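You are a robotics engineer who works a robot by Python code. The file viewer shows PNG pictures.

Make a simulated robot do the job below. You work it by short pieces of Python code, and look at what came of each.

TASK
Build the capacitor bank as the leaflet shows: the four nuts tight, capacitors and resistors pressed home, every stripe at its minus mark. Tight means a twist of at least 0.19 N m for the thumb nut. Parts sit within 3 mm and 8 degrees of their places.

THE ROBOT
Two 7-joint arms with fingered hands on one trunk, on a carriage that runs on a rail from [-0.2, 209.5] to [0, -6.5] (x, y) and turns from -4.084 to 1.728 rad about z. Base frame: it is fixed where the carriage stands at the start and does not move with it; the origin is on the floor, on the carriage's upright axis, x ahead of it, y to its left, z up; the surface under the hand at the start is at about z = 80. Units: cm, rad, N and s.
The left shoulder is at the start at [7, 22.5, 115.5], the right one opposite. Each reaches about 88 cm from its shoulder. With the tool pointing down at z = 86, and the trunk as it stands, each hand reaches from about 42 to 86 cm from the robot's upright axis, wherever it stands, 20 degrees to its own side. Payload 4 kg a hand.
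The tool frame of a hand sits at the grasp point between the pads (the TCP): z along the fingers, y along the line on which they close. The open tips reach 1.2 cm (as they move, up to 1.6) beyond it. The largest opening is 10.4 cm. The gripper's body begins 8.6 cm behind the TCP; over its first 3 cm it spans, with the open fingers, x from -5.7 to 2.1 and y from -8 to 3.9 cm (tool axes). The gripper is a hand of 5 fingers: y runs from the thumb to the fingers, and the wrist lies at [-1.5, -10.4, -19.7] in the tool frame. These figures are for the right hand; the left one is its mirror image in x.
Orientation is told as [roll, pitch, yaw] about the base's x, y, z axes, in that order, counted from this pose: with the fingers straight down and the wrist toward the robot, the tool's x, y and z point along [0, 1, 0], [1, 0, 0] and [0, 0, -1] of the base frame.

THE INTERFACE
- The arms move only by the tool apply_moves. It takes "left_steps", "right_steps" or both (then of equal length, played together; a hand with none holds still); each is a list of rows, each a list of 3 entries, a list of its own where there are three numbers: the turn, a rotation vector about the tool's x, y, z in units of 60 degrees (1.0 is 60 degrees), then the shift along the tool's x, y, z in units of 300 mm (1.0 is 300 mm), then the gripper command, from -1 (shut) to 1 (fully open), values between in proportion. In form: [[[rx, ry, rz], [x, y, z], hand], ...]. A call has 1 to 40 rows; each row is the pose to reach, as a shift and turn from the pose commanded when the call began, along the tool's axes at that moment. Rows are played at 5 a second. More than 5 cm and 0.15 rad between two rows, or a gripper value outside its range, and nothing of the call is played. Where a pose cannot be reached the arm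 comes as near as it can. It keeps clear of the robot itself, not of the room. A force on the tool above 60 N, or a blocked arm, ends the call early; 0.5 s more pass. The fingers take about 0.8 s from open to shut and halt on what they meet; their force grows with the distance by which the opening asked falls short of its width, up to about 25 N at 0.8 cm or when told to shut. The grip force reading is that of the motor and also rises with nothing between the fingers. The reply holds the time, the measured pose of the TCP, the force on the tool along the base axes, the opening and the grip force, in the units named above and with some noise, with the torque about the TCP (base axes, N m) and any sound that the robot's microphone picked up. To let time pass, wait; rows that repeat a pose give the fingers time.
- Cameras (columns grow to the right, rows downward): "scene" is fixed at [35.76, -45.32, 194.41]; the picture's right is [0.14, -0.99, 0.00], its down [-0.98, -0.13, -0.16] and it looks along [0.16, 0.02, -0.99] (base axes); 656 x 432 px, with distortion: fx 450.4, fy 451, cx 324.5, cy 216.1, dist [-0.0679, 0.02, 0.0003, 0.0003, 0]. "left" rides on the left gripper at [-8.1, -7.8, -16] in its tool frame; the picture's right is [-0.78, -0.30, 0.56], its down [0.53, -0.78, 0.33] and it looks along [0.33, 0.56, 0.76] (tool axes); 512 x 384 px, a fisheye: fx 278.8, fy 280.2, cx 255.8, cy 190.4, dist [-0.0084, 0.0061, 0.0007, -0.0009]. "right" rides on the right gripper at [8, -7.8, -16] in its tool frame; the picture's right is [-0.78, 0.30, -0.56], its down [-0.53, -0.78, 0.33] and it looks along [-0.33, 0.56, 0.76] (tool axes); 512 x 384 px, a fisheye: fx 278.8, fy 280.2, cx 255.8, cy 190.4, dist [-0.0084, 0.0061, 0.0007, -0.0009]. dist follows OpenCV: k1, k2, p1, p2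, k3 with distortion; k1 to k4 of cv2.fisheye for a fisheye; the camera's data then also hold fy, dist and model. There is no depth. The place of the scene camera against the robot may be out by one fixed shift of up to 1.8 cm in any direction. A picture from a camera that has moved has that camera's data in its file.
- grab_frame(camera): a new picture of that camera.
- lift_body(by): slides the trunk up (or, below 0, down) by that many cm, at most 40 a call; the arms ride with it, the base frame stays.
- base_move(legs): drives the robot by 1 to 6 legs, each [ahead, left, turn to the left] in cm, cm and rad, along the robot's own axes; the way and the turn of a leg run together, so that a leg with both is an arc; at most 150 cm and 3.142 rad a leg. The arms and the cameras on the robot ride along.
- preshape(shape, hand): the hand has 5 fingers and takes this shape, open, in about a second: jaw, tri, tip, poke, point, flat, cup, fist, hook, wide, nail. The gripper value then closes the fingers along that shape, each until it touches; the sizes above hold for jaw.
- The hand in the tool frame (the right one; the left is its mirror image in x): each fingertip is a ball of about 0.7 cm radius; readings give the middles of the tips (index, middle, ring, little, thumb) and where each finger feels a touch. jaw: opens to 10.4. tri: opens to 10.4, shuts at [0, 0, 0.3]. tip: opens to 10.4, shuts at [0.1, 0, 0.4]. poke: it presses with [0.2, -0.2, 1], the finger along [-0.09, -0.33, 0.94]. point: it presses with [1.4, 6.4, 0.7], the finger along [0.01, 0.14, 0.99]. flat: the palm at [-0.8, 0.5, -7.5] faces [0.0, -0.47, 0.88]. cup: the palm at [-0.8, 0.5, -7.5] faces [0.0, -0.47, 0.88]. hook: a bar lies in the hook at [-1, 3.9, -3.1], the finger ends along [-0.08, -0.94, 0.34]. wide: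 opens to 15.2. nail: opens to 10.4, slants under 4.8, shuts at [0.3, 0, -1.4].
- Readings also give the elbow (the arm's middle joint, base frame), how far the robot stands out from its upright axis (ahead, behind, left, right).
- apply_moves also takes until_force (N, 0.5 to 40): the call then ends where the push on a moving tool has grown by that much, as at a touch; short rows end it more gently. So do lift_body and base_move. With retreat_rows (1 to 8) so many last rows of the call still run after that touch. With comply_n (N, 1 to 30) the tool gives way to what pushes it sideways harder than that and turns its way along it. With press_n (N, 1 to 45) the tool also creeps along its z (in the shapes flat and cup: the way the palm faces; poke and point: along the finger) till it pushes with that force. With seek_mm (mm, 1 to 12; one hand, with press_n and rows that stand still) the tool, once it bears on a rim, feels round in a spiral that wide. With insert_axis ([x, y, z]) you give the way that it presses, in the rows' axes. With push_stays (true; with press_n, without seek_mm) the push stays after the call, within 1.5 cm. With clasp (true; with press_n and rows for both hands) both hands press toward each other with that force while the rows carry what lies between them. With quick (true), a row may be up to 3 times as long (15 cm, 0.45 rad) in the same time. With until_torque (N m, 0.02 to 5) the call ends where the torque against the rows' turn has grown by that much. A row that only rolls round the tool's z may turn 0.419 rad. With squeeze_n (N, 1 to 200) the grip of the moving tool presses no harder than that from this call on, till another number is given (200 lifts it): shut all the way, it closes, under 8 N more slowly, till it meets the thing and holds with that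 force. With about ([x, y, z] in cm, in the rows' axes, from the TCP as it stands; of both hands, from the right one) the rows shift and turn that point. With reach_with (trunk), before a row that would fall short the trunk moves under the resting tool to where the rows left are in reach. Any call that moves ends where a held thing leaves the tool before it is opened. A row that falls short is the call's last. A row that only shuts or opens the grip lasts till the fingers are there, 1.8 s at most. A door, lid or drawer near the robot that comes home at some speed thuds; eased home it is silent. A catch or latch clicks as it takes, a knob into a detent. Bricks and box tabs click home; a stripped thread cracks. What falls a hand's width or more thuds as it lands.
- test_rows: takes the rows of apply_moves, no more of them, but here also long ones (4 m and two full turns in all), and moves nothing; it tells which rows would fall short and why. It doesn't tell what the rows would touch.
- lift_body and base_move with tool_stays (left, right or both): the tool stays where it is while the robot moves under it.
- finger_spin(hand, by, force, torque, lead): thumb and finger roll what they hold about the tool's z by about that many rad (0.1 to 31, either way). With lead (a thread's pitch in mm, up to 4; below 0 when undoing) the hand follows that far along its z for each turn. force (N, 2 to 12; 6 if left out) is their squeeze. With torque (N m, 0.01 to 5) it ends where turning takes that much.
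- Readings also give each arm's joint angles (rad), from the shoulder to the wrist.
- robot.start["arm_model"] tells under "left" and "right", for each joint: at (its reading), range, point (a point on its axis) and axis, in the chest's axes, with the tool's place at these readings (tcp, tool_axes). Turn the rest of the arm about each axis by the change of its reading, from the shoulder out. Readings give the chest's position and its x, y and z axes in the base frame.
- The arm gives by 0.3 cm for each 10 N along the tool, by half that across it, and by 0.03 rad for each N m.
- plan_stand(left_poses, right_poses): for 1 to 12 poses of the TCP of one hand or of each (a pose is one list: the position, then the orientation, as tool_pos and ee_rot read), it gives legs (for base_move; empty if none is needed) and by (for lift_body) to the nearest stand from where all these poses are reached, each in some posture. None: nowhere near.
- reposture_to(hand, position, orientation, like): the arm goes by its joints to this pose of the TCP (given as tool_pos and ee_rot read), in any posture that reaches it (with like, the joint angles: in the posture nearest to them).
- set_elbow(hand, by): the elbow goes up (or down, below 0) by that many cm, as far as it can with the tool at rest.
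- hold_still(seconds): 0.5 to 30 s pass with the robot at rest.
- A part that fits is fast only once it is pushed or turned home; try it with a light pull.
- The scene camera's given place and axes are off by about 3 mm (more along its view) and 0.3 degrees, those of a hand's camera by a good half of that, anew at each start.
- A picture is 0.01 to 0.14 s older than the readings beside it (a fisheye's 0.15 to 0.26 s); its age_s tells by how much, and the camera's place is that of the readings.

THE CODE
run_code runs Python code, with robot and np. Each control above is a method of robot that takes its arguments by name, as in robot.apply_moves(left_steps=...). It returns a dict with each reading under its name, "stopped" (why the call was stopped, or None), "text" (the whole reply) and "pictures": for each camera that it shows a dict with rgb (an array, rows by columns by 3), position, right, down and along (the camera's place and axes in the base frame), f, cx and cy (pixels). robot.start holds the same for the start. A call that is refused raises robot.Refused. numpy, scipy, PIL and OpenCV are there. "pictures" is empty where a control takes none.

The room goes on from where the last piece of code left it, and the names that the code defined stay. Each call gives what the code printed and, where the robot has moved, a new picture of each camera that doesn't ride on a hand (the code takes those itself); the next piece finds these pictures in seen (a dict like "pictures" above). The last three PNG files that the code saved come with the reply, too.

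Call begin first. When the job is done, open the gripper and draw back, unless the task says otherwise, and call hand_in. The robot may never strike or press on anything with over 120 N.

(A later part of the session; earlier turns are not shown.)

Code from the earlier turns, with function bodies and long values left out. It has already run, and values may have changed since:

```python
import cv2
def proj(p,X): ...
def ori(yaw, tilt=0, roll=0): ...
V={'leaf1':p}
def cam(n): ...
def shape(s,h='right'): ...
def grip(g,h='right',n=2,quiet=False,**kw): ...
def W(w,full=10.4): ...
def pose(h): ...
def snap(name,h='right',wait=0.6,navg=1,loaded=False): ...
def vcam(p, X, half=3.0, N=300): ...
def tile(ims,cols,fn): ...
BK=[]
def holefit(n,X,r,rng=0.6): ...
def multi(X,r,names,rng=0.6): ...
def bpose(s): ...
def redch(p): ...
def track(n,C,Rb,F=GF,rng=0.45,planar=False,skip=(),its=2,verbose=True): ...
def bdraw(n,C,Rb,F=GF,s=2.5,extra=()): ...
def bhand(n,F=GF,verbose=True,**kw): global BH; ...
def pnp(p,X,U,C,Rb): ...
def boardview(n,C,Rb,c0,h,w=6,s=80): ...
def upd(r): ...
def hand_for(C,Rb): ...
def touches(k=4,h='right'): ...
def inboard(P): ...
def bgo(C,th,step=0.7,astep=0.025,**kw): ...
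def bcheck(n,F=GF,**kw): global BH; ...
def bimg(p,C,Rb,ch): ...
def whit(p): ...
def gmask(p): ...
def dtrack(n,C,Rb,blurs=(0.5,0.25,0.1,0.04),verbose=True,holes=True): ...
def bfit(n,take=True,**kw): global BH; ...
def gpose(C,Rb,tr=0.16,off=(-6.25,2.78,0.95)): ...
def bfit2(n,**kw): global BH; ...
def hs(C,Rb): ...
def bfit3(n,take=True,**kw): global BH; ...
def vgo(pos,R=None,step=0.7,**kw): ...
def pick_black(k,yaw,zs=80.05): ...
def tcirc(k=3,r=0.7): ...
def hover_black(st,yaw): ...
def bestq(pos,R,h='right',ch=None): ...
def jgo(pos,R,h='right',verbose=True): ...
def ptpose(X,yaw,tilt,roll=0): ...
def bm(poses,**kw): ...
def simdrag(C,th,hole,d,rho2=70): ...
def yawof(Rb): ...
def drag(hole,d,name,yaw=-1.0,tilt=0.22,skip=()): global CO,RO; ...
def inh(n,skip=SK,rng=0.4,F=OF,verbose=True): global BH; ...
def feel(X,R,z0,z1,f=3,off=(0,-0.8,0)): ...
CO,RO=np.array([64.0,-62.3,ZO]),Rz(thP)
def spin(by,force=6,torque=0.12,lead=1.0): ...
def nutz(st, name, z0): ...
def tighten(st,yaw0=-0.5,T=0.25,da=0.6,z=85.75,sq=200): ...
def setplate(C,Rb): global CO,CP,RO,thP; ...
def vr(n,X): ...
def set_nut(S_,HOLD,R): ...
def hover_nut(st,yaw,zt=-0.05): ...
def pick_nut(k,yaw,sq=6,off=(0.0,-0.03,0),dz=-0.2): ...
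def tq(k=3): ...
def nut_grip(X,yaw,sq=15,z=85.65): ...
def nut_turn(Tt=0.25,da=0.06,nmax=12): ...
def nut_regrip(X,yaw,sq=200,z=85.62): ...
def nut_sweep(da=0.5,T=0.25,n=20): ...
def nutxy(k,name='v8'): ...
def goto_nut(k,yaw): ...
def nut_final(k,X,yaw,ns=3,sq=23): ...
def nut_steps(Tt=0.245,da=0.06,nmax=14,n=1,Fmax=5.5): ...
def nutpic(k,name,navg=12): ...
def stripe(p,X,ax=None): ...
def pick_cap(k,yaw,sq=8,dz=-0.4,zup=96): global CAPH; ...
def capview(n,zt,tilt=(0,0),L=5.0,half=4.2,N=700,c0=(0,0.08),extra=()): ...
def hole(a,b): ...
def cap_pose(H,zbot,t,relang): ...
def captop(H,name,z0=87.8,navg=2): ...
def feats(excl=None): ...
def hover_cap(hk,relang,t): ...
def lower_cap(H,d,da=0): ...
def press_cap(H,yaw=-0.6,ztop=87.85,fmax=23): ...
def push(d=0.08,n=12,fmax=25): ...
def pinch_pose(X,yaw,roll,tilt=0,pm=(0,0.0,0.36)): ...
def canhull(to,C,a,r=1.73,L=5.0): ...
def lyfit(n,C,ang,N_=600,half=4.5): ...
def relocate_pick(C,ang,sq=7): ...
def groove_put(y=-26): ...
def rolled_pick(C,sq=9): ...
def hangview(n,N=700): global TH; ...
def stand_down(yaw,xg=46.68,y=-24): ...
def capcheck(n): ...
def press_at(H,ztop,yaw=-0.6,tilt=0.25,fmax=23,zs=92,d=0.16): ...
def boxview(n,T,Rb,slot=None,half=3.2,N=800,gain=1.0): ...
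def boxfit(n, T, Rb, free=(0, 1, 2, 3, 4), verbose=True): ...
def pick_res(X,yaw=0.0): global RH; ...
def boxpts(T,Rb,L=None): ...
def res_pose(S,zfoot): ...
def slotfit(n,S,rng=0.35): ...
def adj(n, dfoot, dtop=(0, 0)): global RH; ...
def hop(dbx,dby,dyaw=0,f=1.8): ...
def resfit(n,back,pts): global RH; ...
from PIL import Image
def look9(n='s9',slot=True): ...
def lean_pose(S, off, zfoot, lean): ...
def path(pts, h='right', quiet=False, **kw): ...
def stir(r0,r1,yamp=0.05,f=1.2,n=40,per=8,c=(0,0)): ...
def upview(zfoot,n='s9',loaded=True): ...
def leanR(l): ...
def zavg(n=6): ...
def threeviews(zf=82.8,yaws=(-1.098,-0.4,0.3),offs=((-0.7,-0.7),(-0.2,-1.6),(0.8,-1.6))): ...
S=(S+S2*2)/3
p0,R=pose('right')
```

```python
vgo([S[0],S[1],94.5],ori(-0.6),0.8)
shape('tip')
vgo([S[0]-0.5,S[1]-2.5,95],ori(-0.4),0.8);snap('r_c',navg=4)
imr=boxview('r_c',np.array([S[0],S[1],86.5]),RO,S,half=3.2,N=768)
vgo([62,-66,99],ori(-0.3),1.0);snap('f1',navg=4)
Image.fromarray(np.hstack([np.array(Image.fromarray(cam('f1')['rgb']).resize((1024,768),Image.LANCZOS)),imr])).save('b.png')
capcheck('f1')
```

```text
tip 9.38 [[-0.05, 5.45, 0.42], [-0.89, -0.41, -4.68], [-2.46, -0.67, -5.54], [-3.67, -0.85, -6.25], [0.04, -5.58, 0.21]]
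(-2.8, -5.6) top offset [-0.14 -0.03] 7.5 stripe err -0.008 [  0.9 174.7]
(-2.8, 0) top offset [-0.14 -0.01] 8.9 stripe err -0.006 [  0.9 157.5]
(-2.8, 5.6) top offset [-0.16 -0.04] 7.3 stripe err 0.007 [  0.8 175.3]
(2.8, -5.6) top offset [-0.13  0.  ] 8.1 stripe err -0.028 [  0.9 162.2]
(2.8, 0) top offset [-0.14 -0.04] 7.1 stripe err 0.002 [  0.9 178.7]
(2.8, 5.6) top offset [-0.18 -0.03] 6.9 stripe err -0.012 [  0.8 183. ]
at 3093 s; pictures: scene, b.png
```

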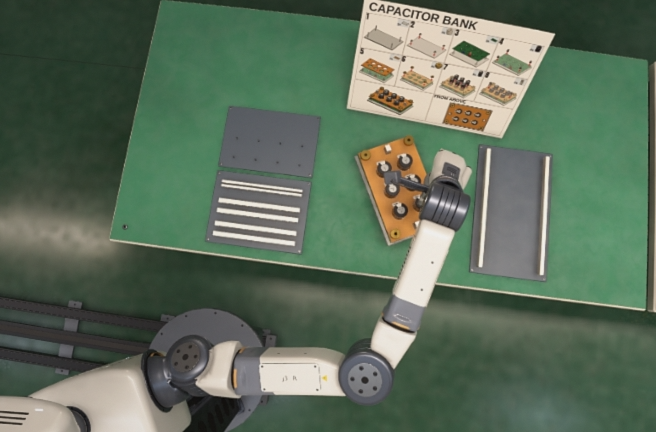

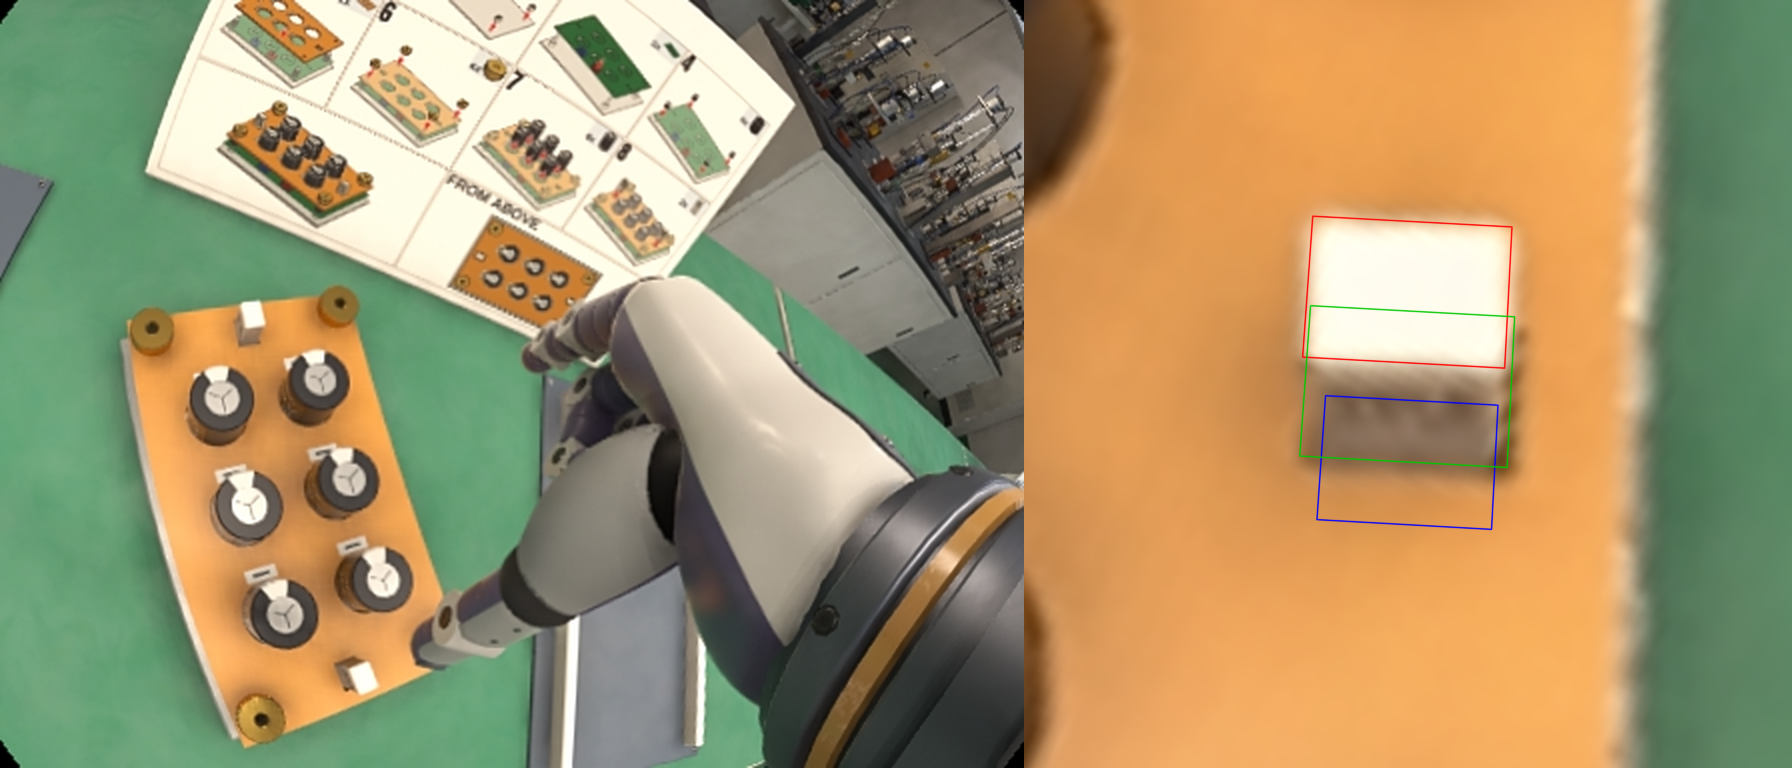

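```python
shape('jaw')
vgo([58,-52,103],ori(-0.3),1.2)
vgo([54,-42,103],ori(-0.5,0.25),1.2)
snap('f2',navg=4)
p=cam('f2');im=vcam(p,CO-[0,0,1],15,1000)[0];Image.fromarray(im.astype(np.uint8)).save('a.png')
vgo([48,-40,110],ori(-0.2,0.1),1.2)
r=robot.hold_still(seconds=1.5);upd(r);print(r['right_tool_pos'],r['right_gripper_width'],r['right_contact_force'],r['left_tool_pos'],r['left_gripper_width'])
sc=np.mean([robot.grab_frame(camera='scene')['pictures']['scene']['rgb'] for i in range(4)],0).astype(np.uint8)
s0=robot.start['pictures']['scene']['rgb']
Image.fromarray(np.vstack([np.array(Image.fromarray(x[0:320,100:656]).resize((1390,800),Image.LANCZOS)) for x in (s0,sc)])).save('b.png')
```

```text
jaw 9.99 [[0.56, 5.81, 0.26], [-1.17, 5.23, 0.41], [-2.82, 5.38, 0.13], [-4.41, 4.54, -1.43], [-0.05, -5.95, 0.23]]
[48.0, -39.96, 110.14] 10.38 [-0.9, -0.4, 0.6] [22.0, 45.16, 107.78] 10.38
at 3106 s; pictures: scene, a.png, b.png
```

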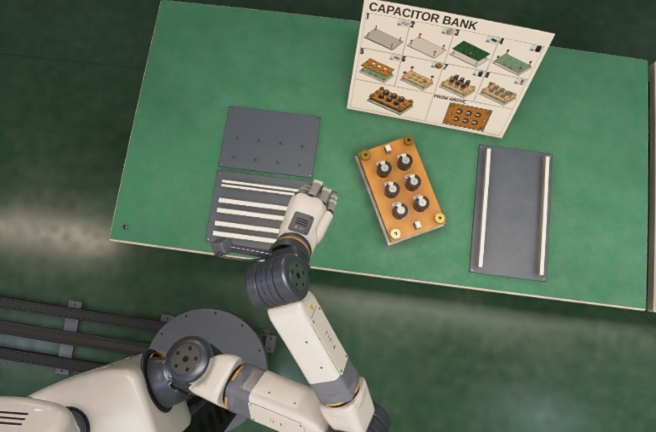

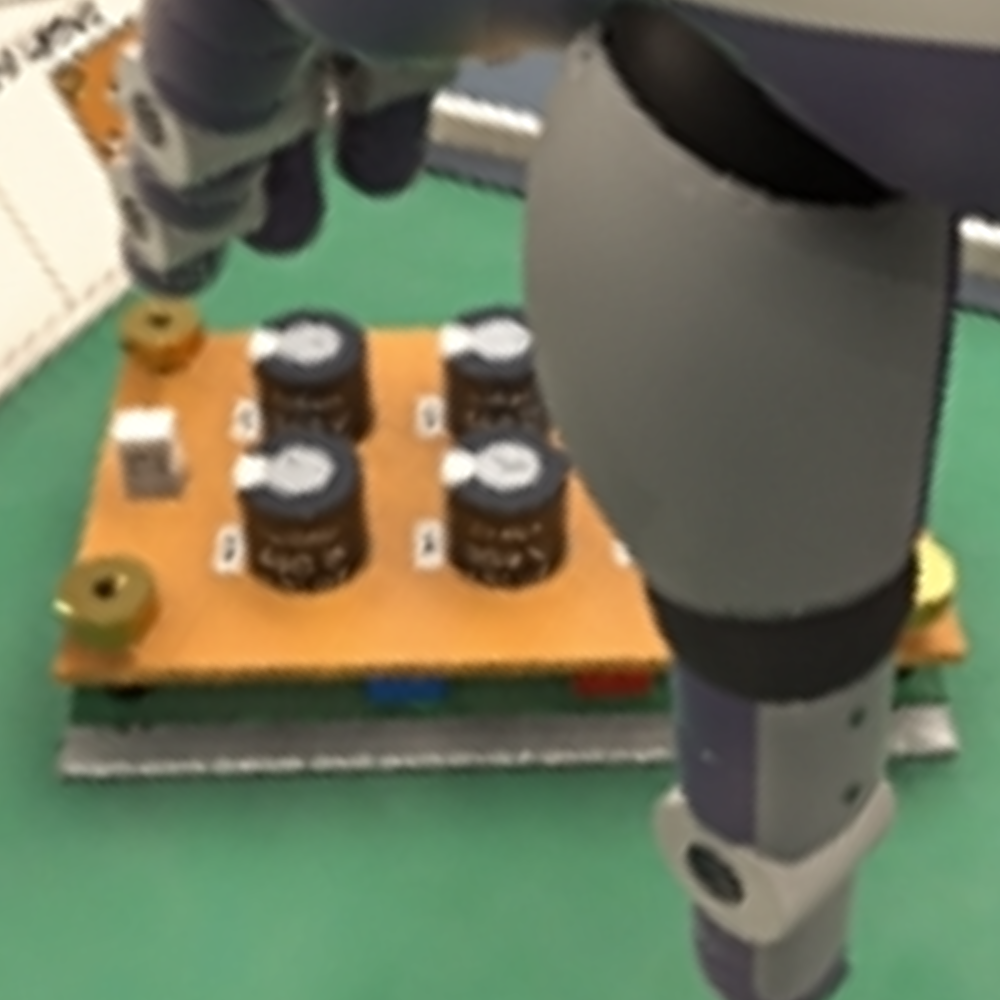

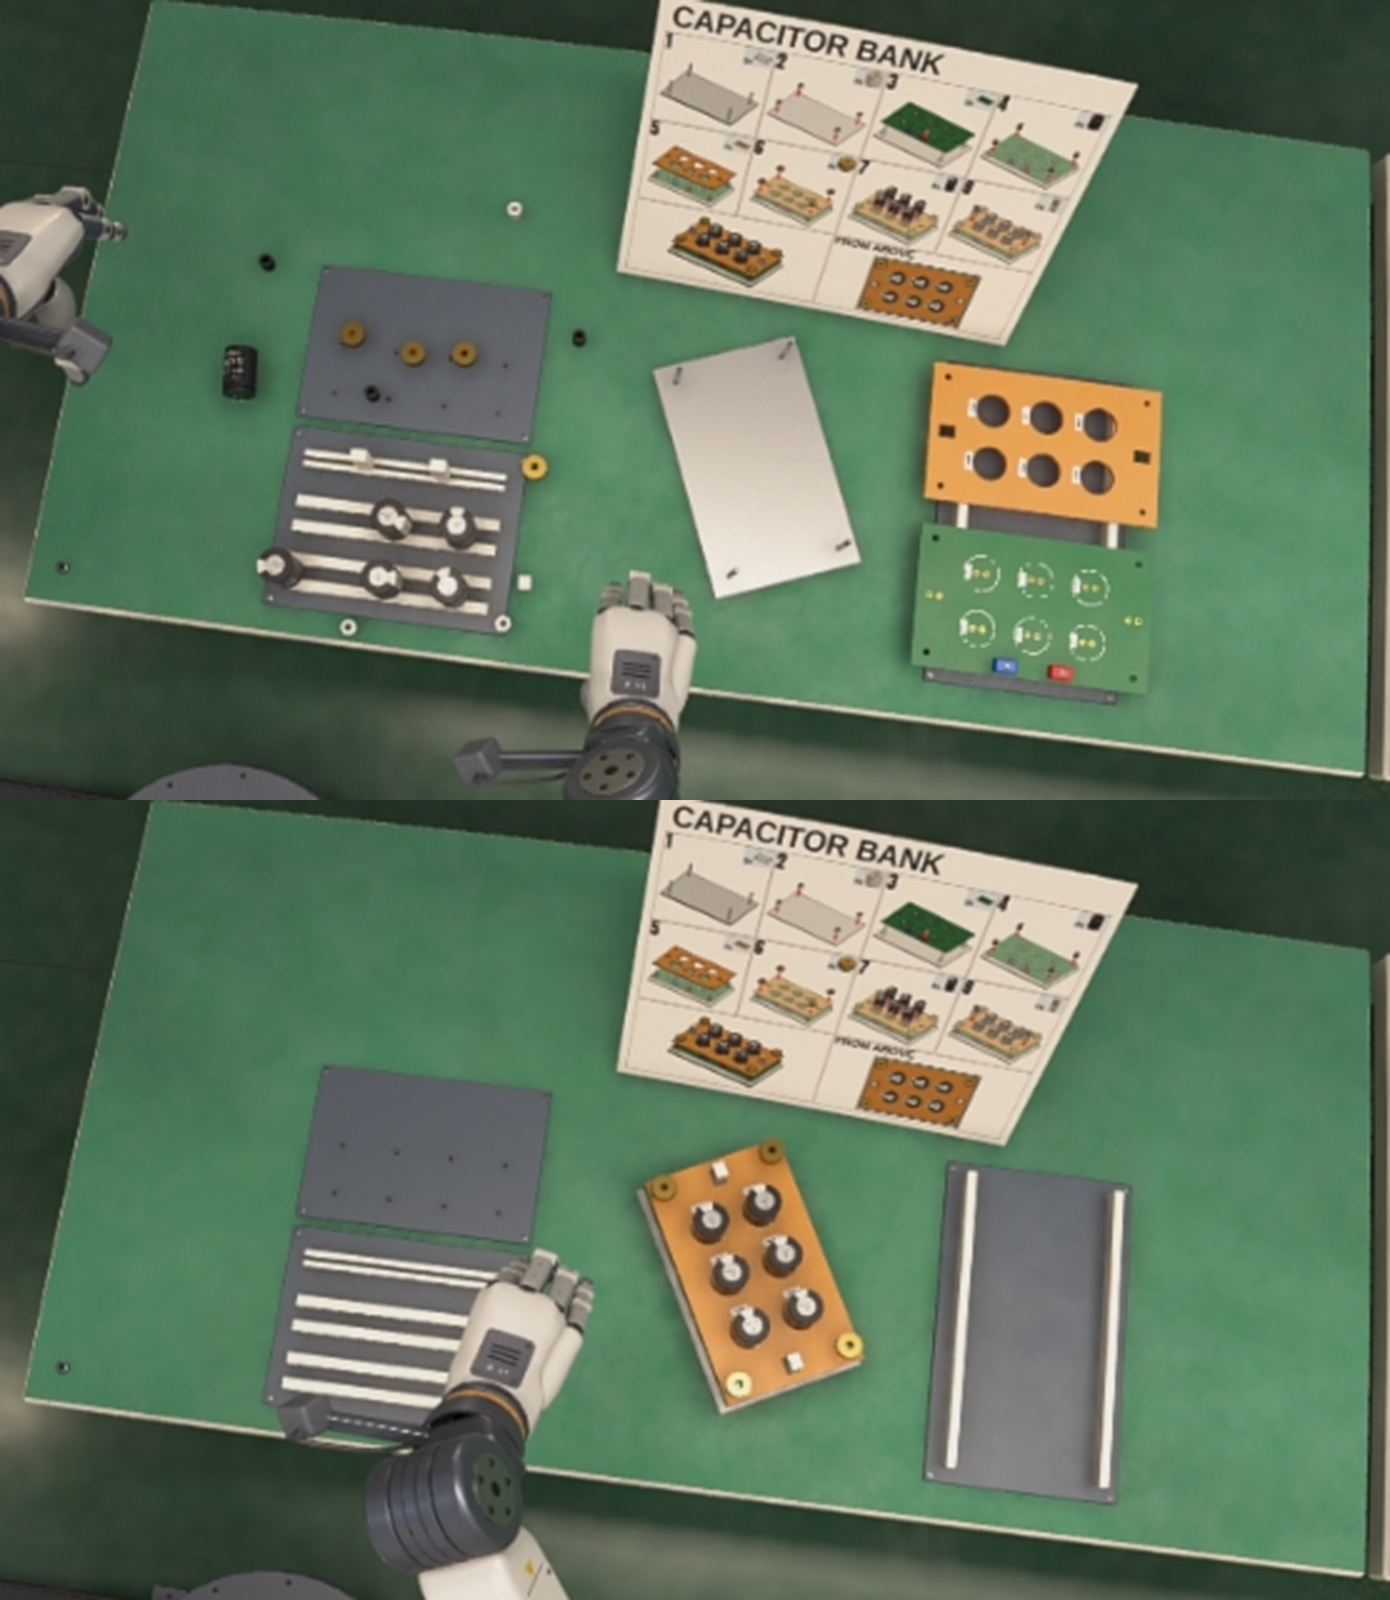

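```python
print(len(V),list(V.keys()))
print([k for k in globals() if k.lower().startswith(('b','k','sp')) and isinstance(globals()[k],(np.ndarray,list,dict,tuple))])
```

```text
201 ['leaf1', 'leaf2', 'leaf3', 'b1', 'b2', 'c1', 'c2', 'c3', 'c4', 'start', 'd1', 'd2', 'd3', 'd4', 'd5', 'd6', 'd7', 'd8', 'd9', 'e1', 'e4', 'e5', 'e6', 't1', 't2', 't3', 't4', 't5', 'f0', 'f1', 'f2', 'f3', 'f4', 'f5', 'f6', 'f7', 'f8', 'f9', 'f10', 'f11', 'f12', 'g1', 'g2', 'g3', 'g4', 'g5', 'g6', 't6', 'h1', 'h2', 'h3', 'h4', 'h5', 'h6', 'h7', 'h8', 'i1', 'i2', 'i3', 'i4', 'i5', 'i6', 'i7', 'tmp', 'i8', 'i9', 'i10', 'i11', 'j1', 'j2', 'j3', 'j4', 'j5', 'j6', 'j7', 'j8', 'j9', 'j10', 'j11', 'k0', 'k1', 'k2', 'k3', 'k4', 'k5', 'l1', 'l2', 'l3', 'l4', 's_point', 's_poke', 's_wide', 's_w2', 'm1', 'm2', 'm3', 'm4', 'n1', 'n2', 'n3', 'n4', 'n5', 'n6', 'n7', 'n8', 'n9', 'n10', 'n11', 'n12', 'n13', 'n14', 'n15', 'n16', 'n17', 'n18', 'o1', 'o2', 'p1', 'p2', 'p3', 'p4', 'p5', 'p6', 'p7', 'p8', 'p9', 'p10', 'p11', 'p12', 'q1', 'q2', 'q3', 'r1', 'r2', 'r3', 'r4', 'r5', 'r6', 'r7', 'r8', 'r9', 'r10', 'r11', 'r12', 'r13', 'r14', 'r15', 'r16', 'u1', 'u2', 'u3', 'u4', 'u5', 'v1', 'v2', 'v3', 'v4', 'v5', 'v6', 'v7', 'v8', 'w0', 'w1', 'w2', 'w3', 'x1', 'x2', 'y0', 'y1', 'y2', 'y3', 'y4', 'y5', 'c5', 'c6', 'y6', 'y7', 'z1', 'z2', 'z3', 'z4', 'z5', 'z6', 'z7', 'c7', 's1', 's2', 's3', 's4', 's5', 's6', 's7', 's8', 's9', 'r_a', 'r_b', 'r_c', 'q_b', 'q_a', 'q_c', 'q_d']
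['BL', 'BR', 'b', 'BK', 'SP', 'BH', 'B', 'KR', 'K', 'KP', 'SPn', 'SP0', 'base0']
at 3106 s; pictures: none, as the robot has not moved
```

```python
print(BK)
names=['r11','r13','r14','r15','r16','u1','u2','u3','u4','u5','v1','v2']
ims=[]
for n in names:
    im=cv2.resize(np.ascontiguousarray(V[n]['rgb']),(512,384));cv2.putText(im,n,(20,30),0,1,(255,0,0),2);ims.append(im)
tile(ims,4,'a.png')
```

```text
[<function vcam.<locals>.back at 0x7f4fd9f54900>, <function vcam.<locals>.back at 0x7f4fd9f54e00>, <function vcam.<locals>.back at 0x7f4fd9f54ae0>, <function vcam.<locals>.back at 0x7f4fd9f547c0>, <function vcam.<locals>.back at 0x7f4fd9f54cc0>, <function vcam.<locals>.back at 0x7f4fd9f54d60>, <function vcam.<locals>.back at 0x7f4fd9f54b80>, <function vcam.<locals>.back at 0x7f4fd9f54c20>, <function vcam.<locals>.back at 0x7f4fd9f55300>, <function vcam.<locals>.back at 0x7f4fd9f551c0>, <function vcam.<locals>.back at 0x7f4fd9f55260>, <function vcam.<locals>.back at 0x7f4fd9f54f40>, <function vcam.<locals>.back at 0x7f4fd9f55080>, <function vcam.<locals>.back at 0x7f4fd9f54ea0>, <function vcam.<locals>.back at 0x7f4fd9f55120>, <function vcam.<locals>.back at 0x7f4fd9f554e0>, <function vcam.<locals>.back at 0x7f4fd9f55580>, <function vcam.<locals>.back at 0x7f4fd9f55620>, <function vcam.<locals>.back at 0x7f4fd9f556c0>, <function vcam.<locals>.back at 0x7f4fd9f55760>]
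at 3106 s; pictures: none, as the robot has not moved
```

```python
tile(ims,3,'a.png')
```

```text
at 3106 s; pictures: a.png
```

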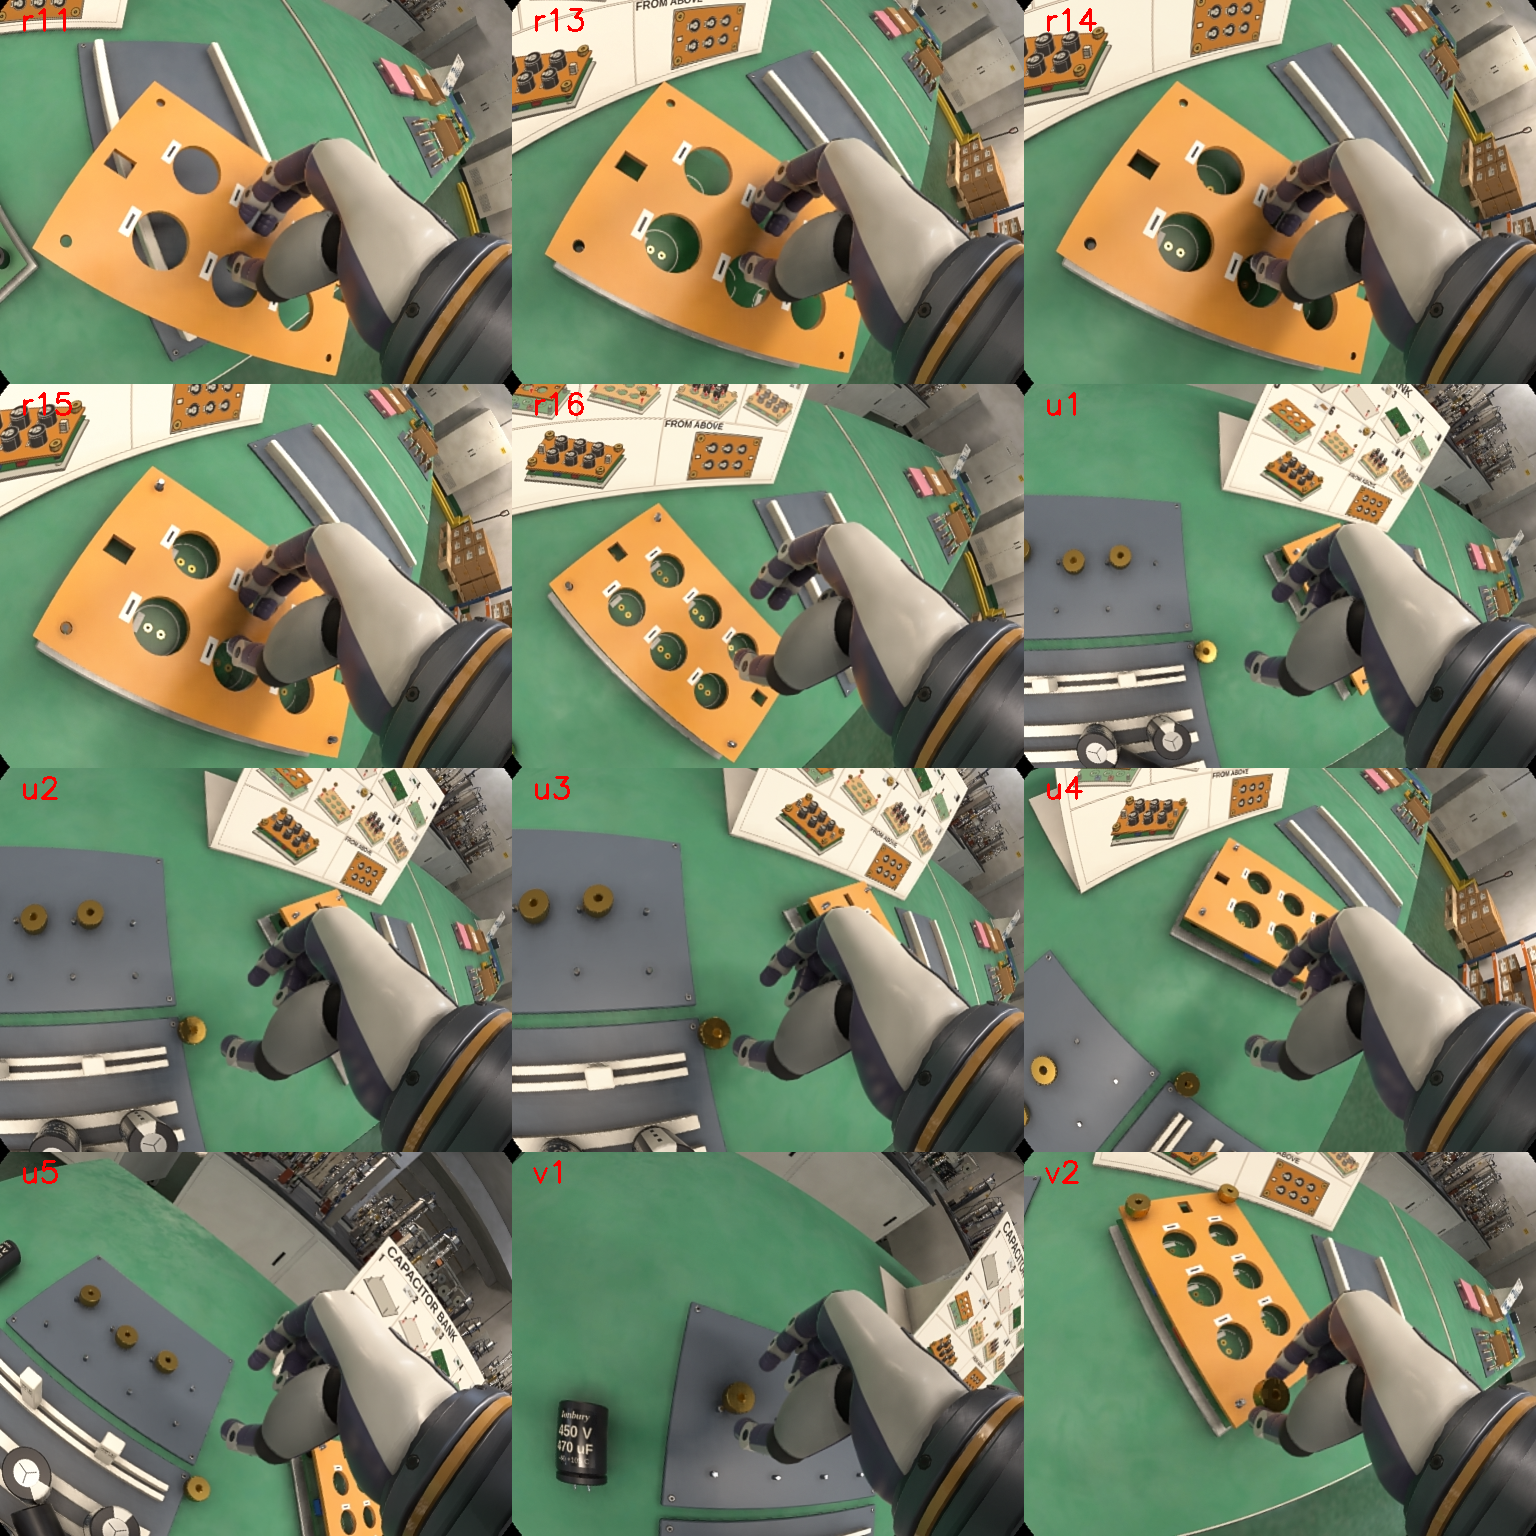

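```python
names=['p5','p6','p7','p8','p9','p10','p11','p12','q1','q2','q3','r1']
ims=[]
for n in names:
    im=cv2.resize(np.ascontiguousarray(V[n]['rgb']),(512,384));cv2.putText(im,n,(20,30),0,1,(255,0,0),2);ims.append(im)
tile(ims,3,'a.png')
```

```text
at 3106 s; pictures: a.png
```

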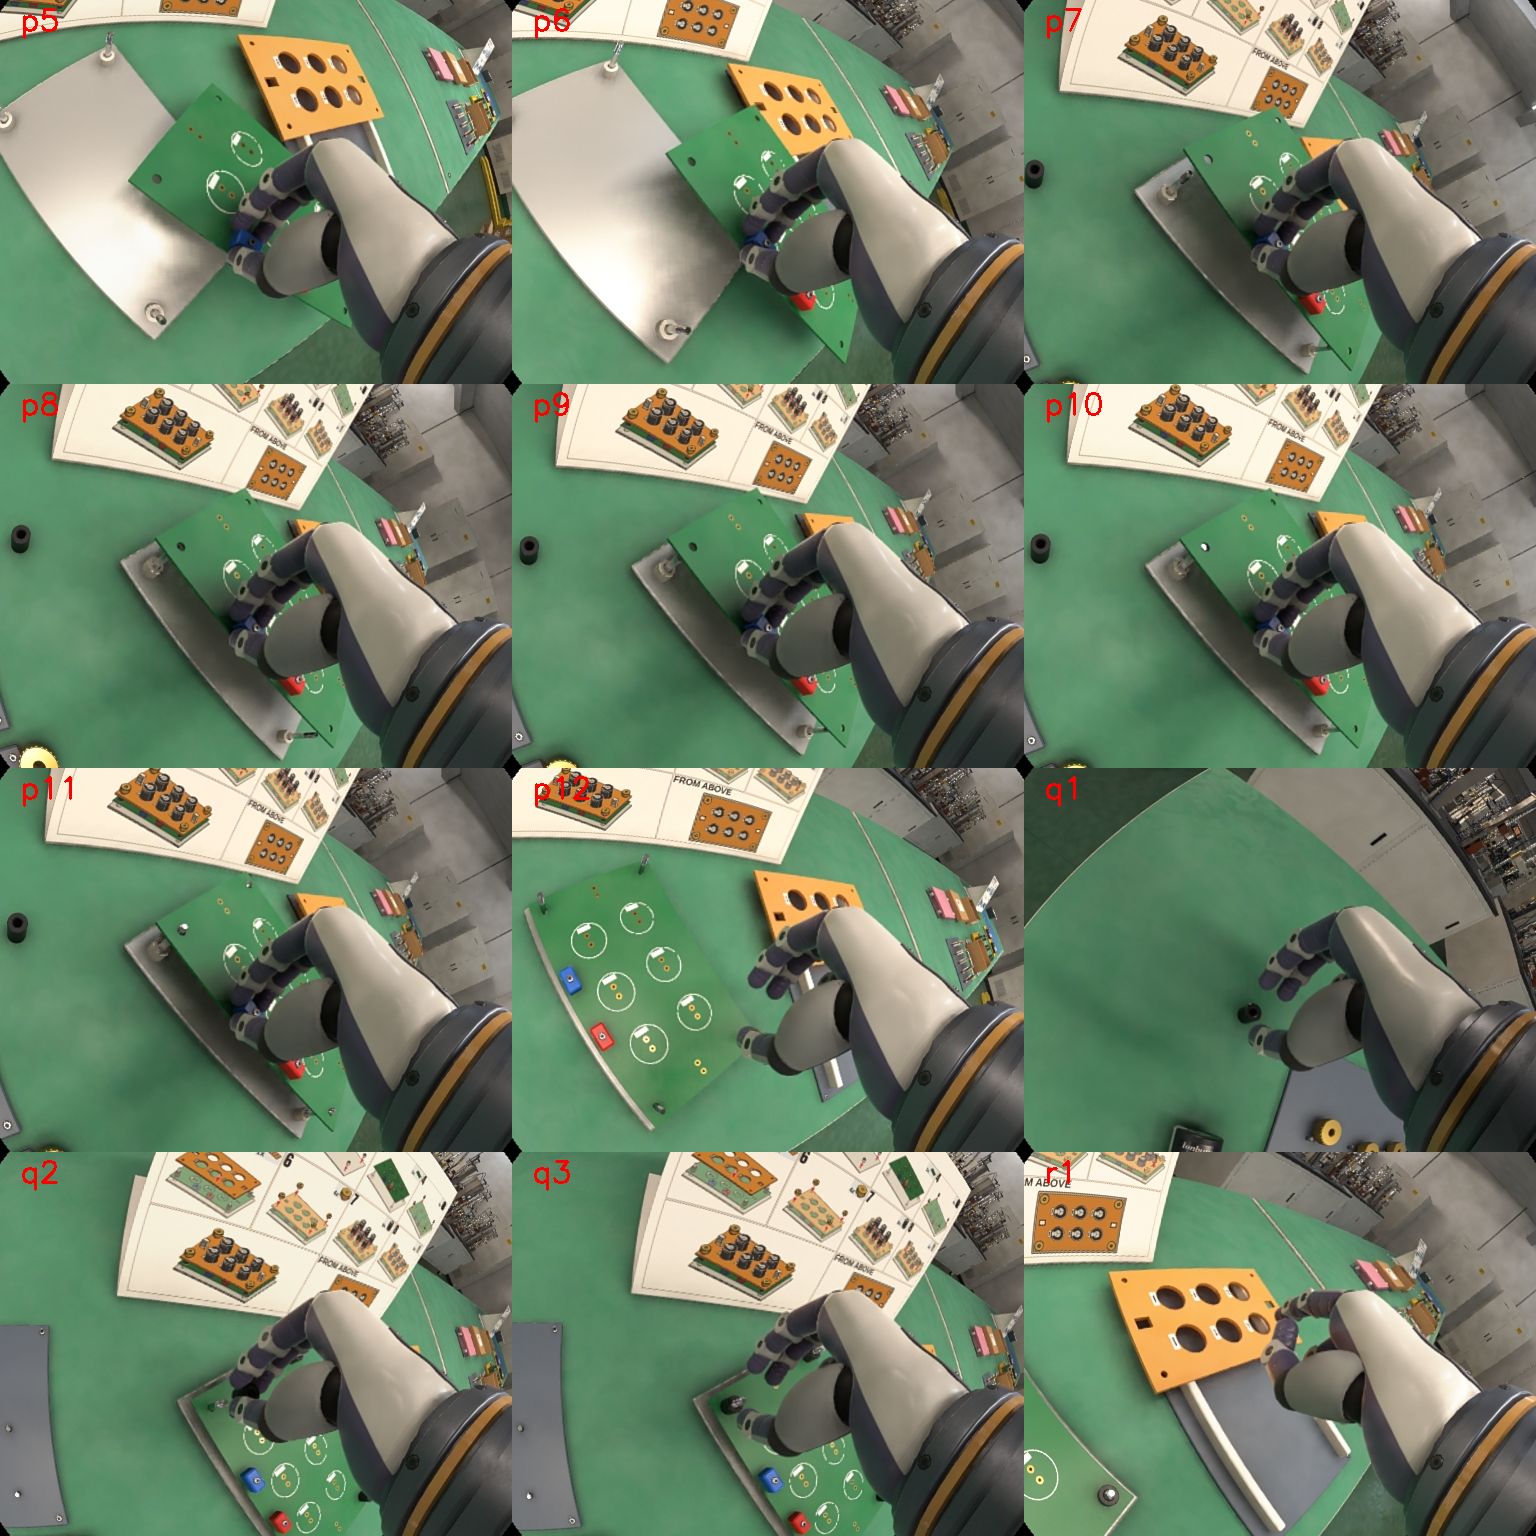

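```python
ims=[]
ims.append(cv2.resize(np.ascontiguousarray(V['q3']['rgb'][150:384,160:400]),(640,624),interpolation=cv2.INTER_CUBIC))
ims.append(cv2.resize(np.ascontiguousarray(V['r12']['rgb']),(640,624),interpolation=cv2.INTER_CUBIC))
# dark spot on the bench
ps=robot.start['pictures']['scene'];d=np.array(ps['along'])+(125-ps['cx'])/ps['f']*np.array(ps['right'])*1.013+(227-ps['cy'])/ps['f']*np.array(ps['down'])
Xs=np.array(ps['position'])+d*(80.3-ps['position'][2])/d[2];print(Xs)
c=[]
for n in V:
    try:
        p=cam(n)
        if p['rgb'].shape[0]!=384: continue
        u=proj(p,Xs[None])[0];dist=np.linalg.norm(p['position']-Xs)
        if 15<u[0]<497 and 15<u[1]<369 and (Xs-p['position'])@p['along']>0: c.append((round(dist),n))
    except Exception as e: pass
c.sort();print(c[:8])
for _,n in c[:3]: ims.append(cv2.resize(vcam(cam(n),Xs,4,640)[0].astype(np.uint8),(640,624)))
ims.append(cv2.resize(vcam(cam('f2'),CO-[0,0,1],15,640)[0].astype(np.uint8),(640,624)))
while len(ims)<6: ims.append(np.zeros_like(ims[0]))
tile(ims,3,'a.png')
```

```text
[44.23089548  8.00283748 80.3       ]
[(42, 'q_b')]
at 3106 s; pictures: a.png
```

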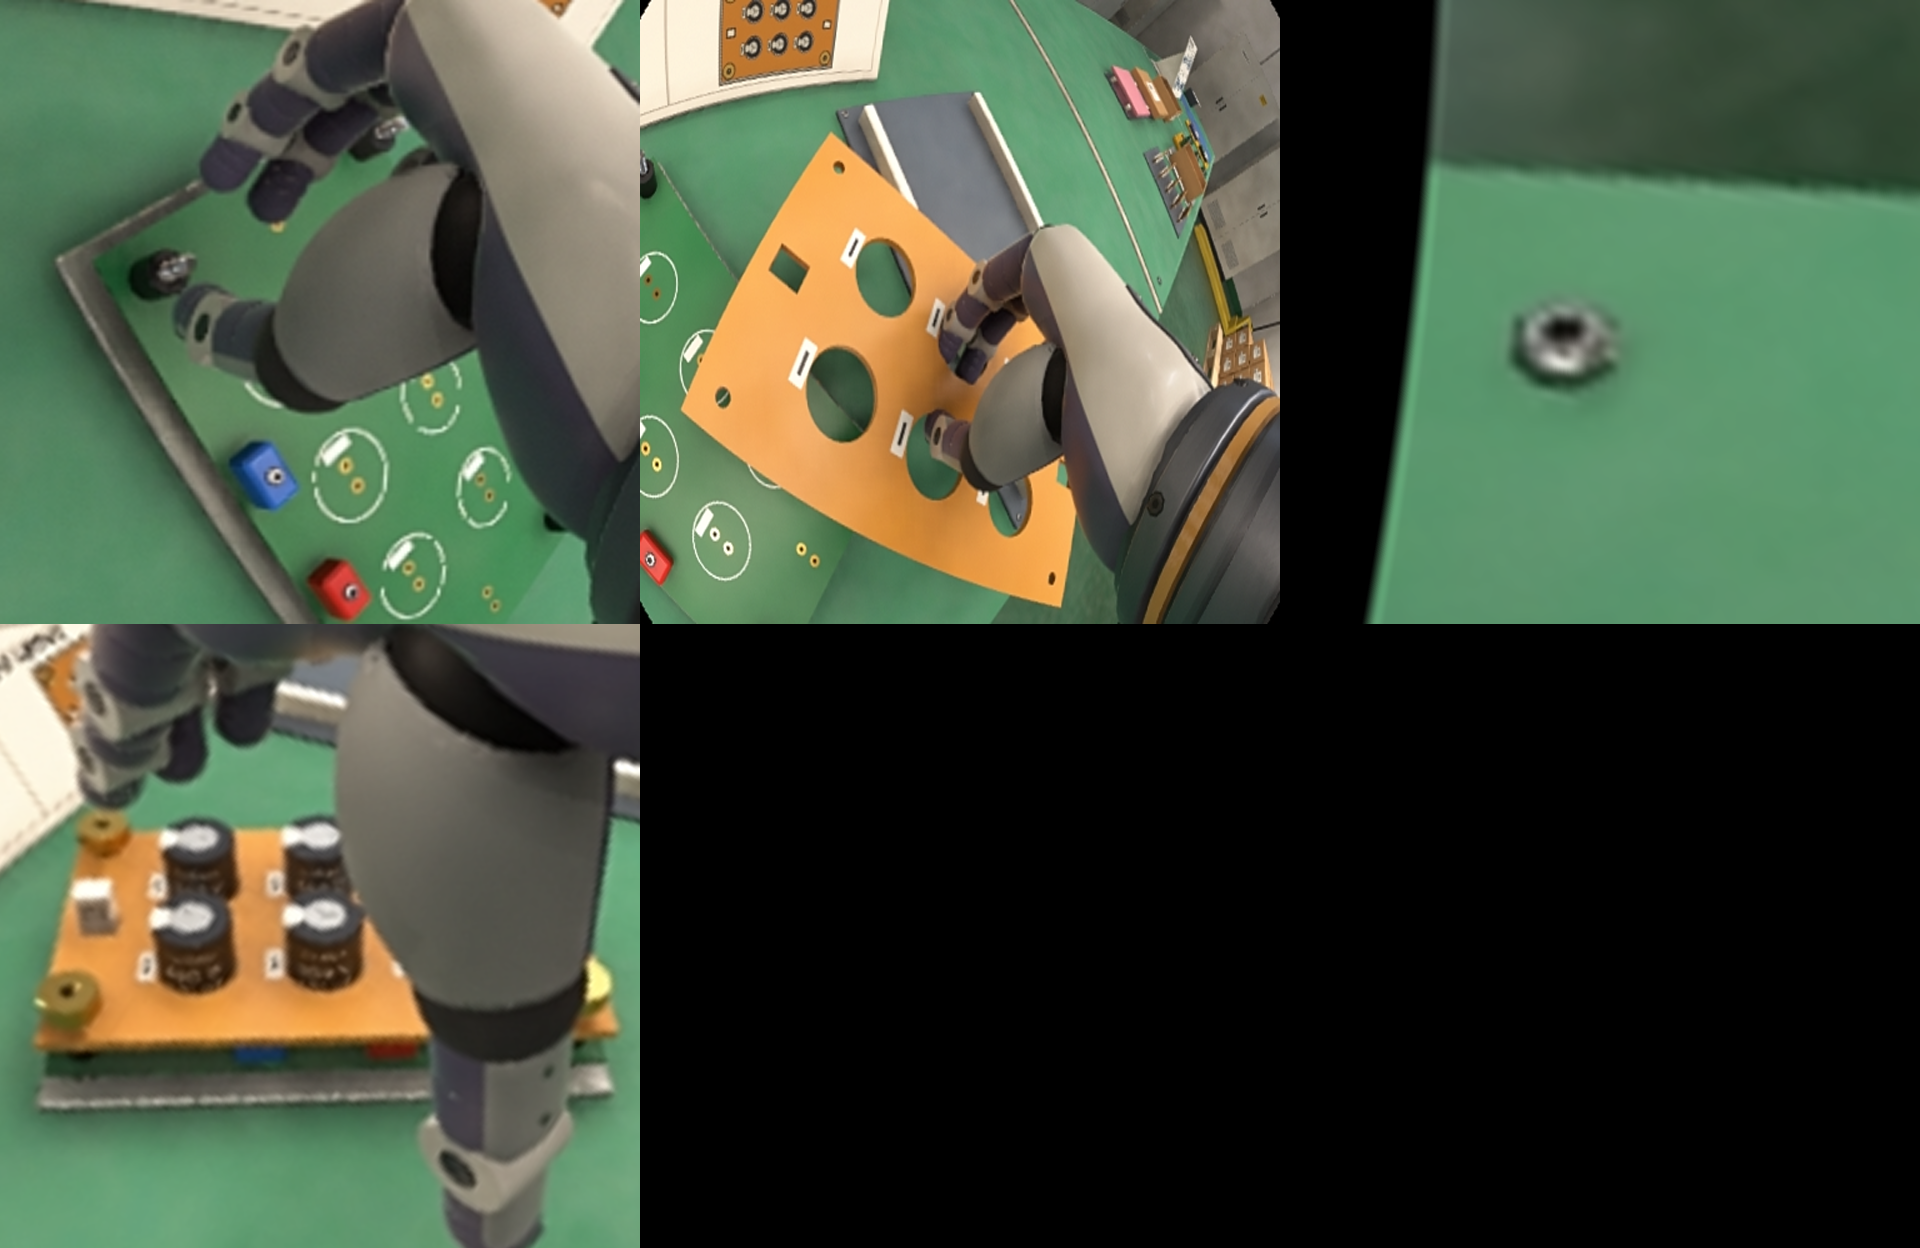

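Request:
hand_in()

```text
Handed in.
```

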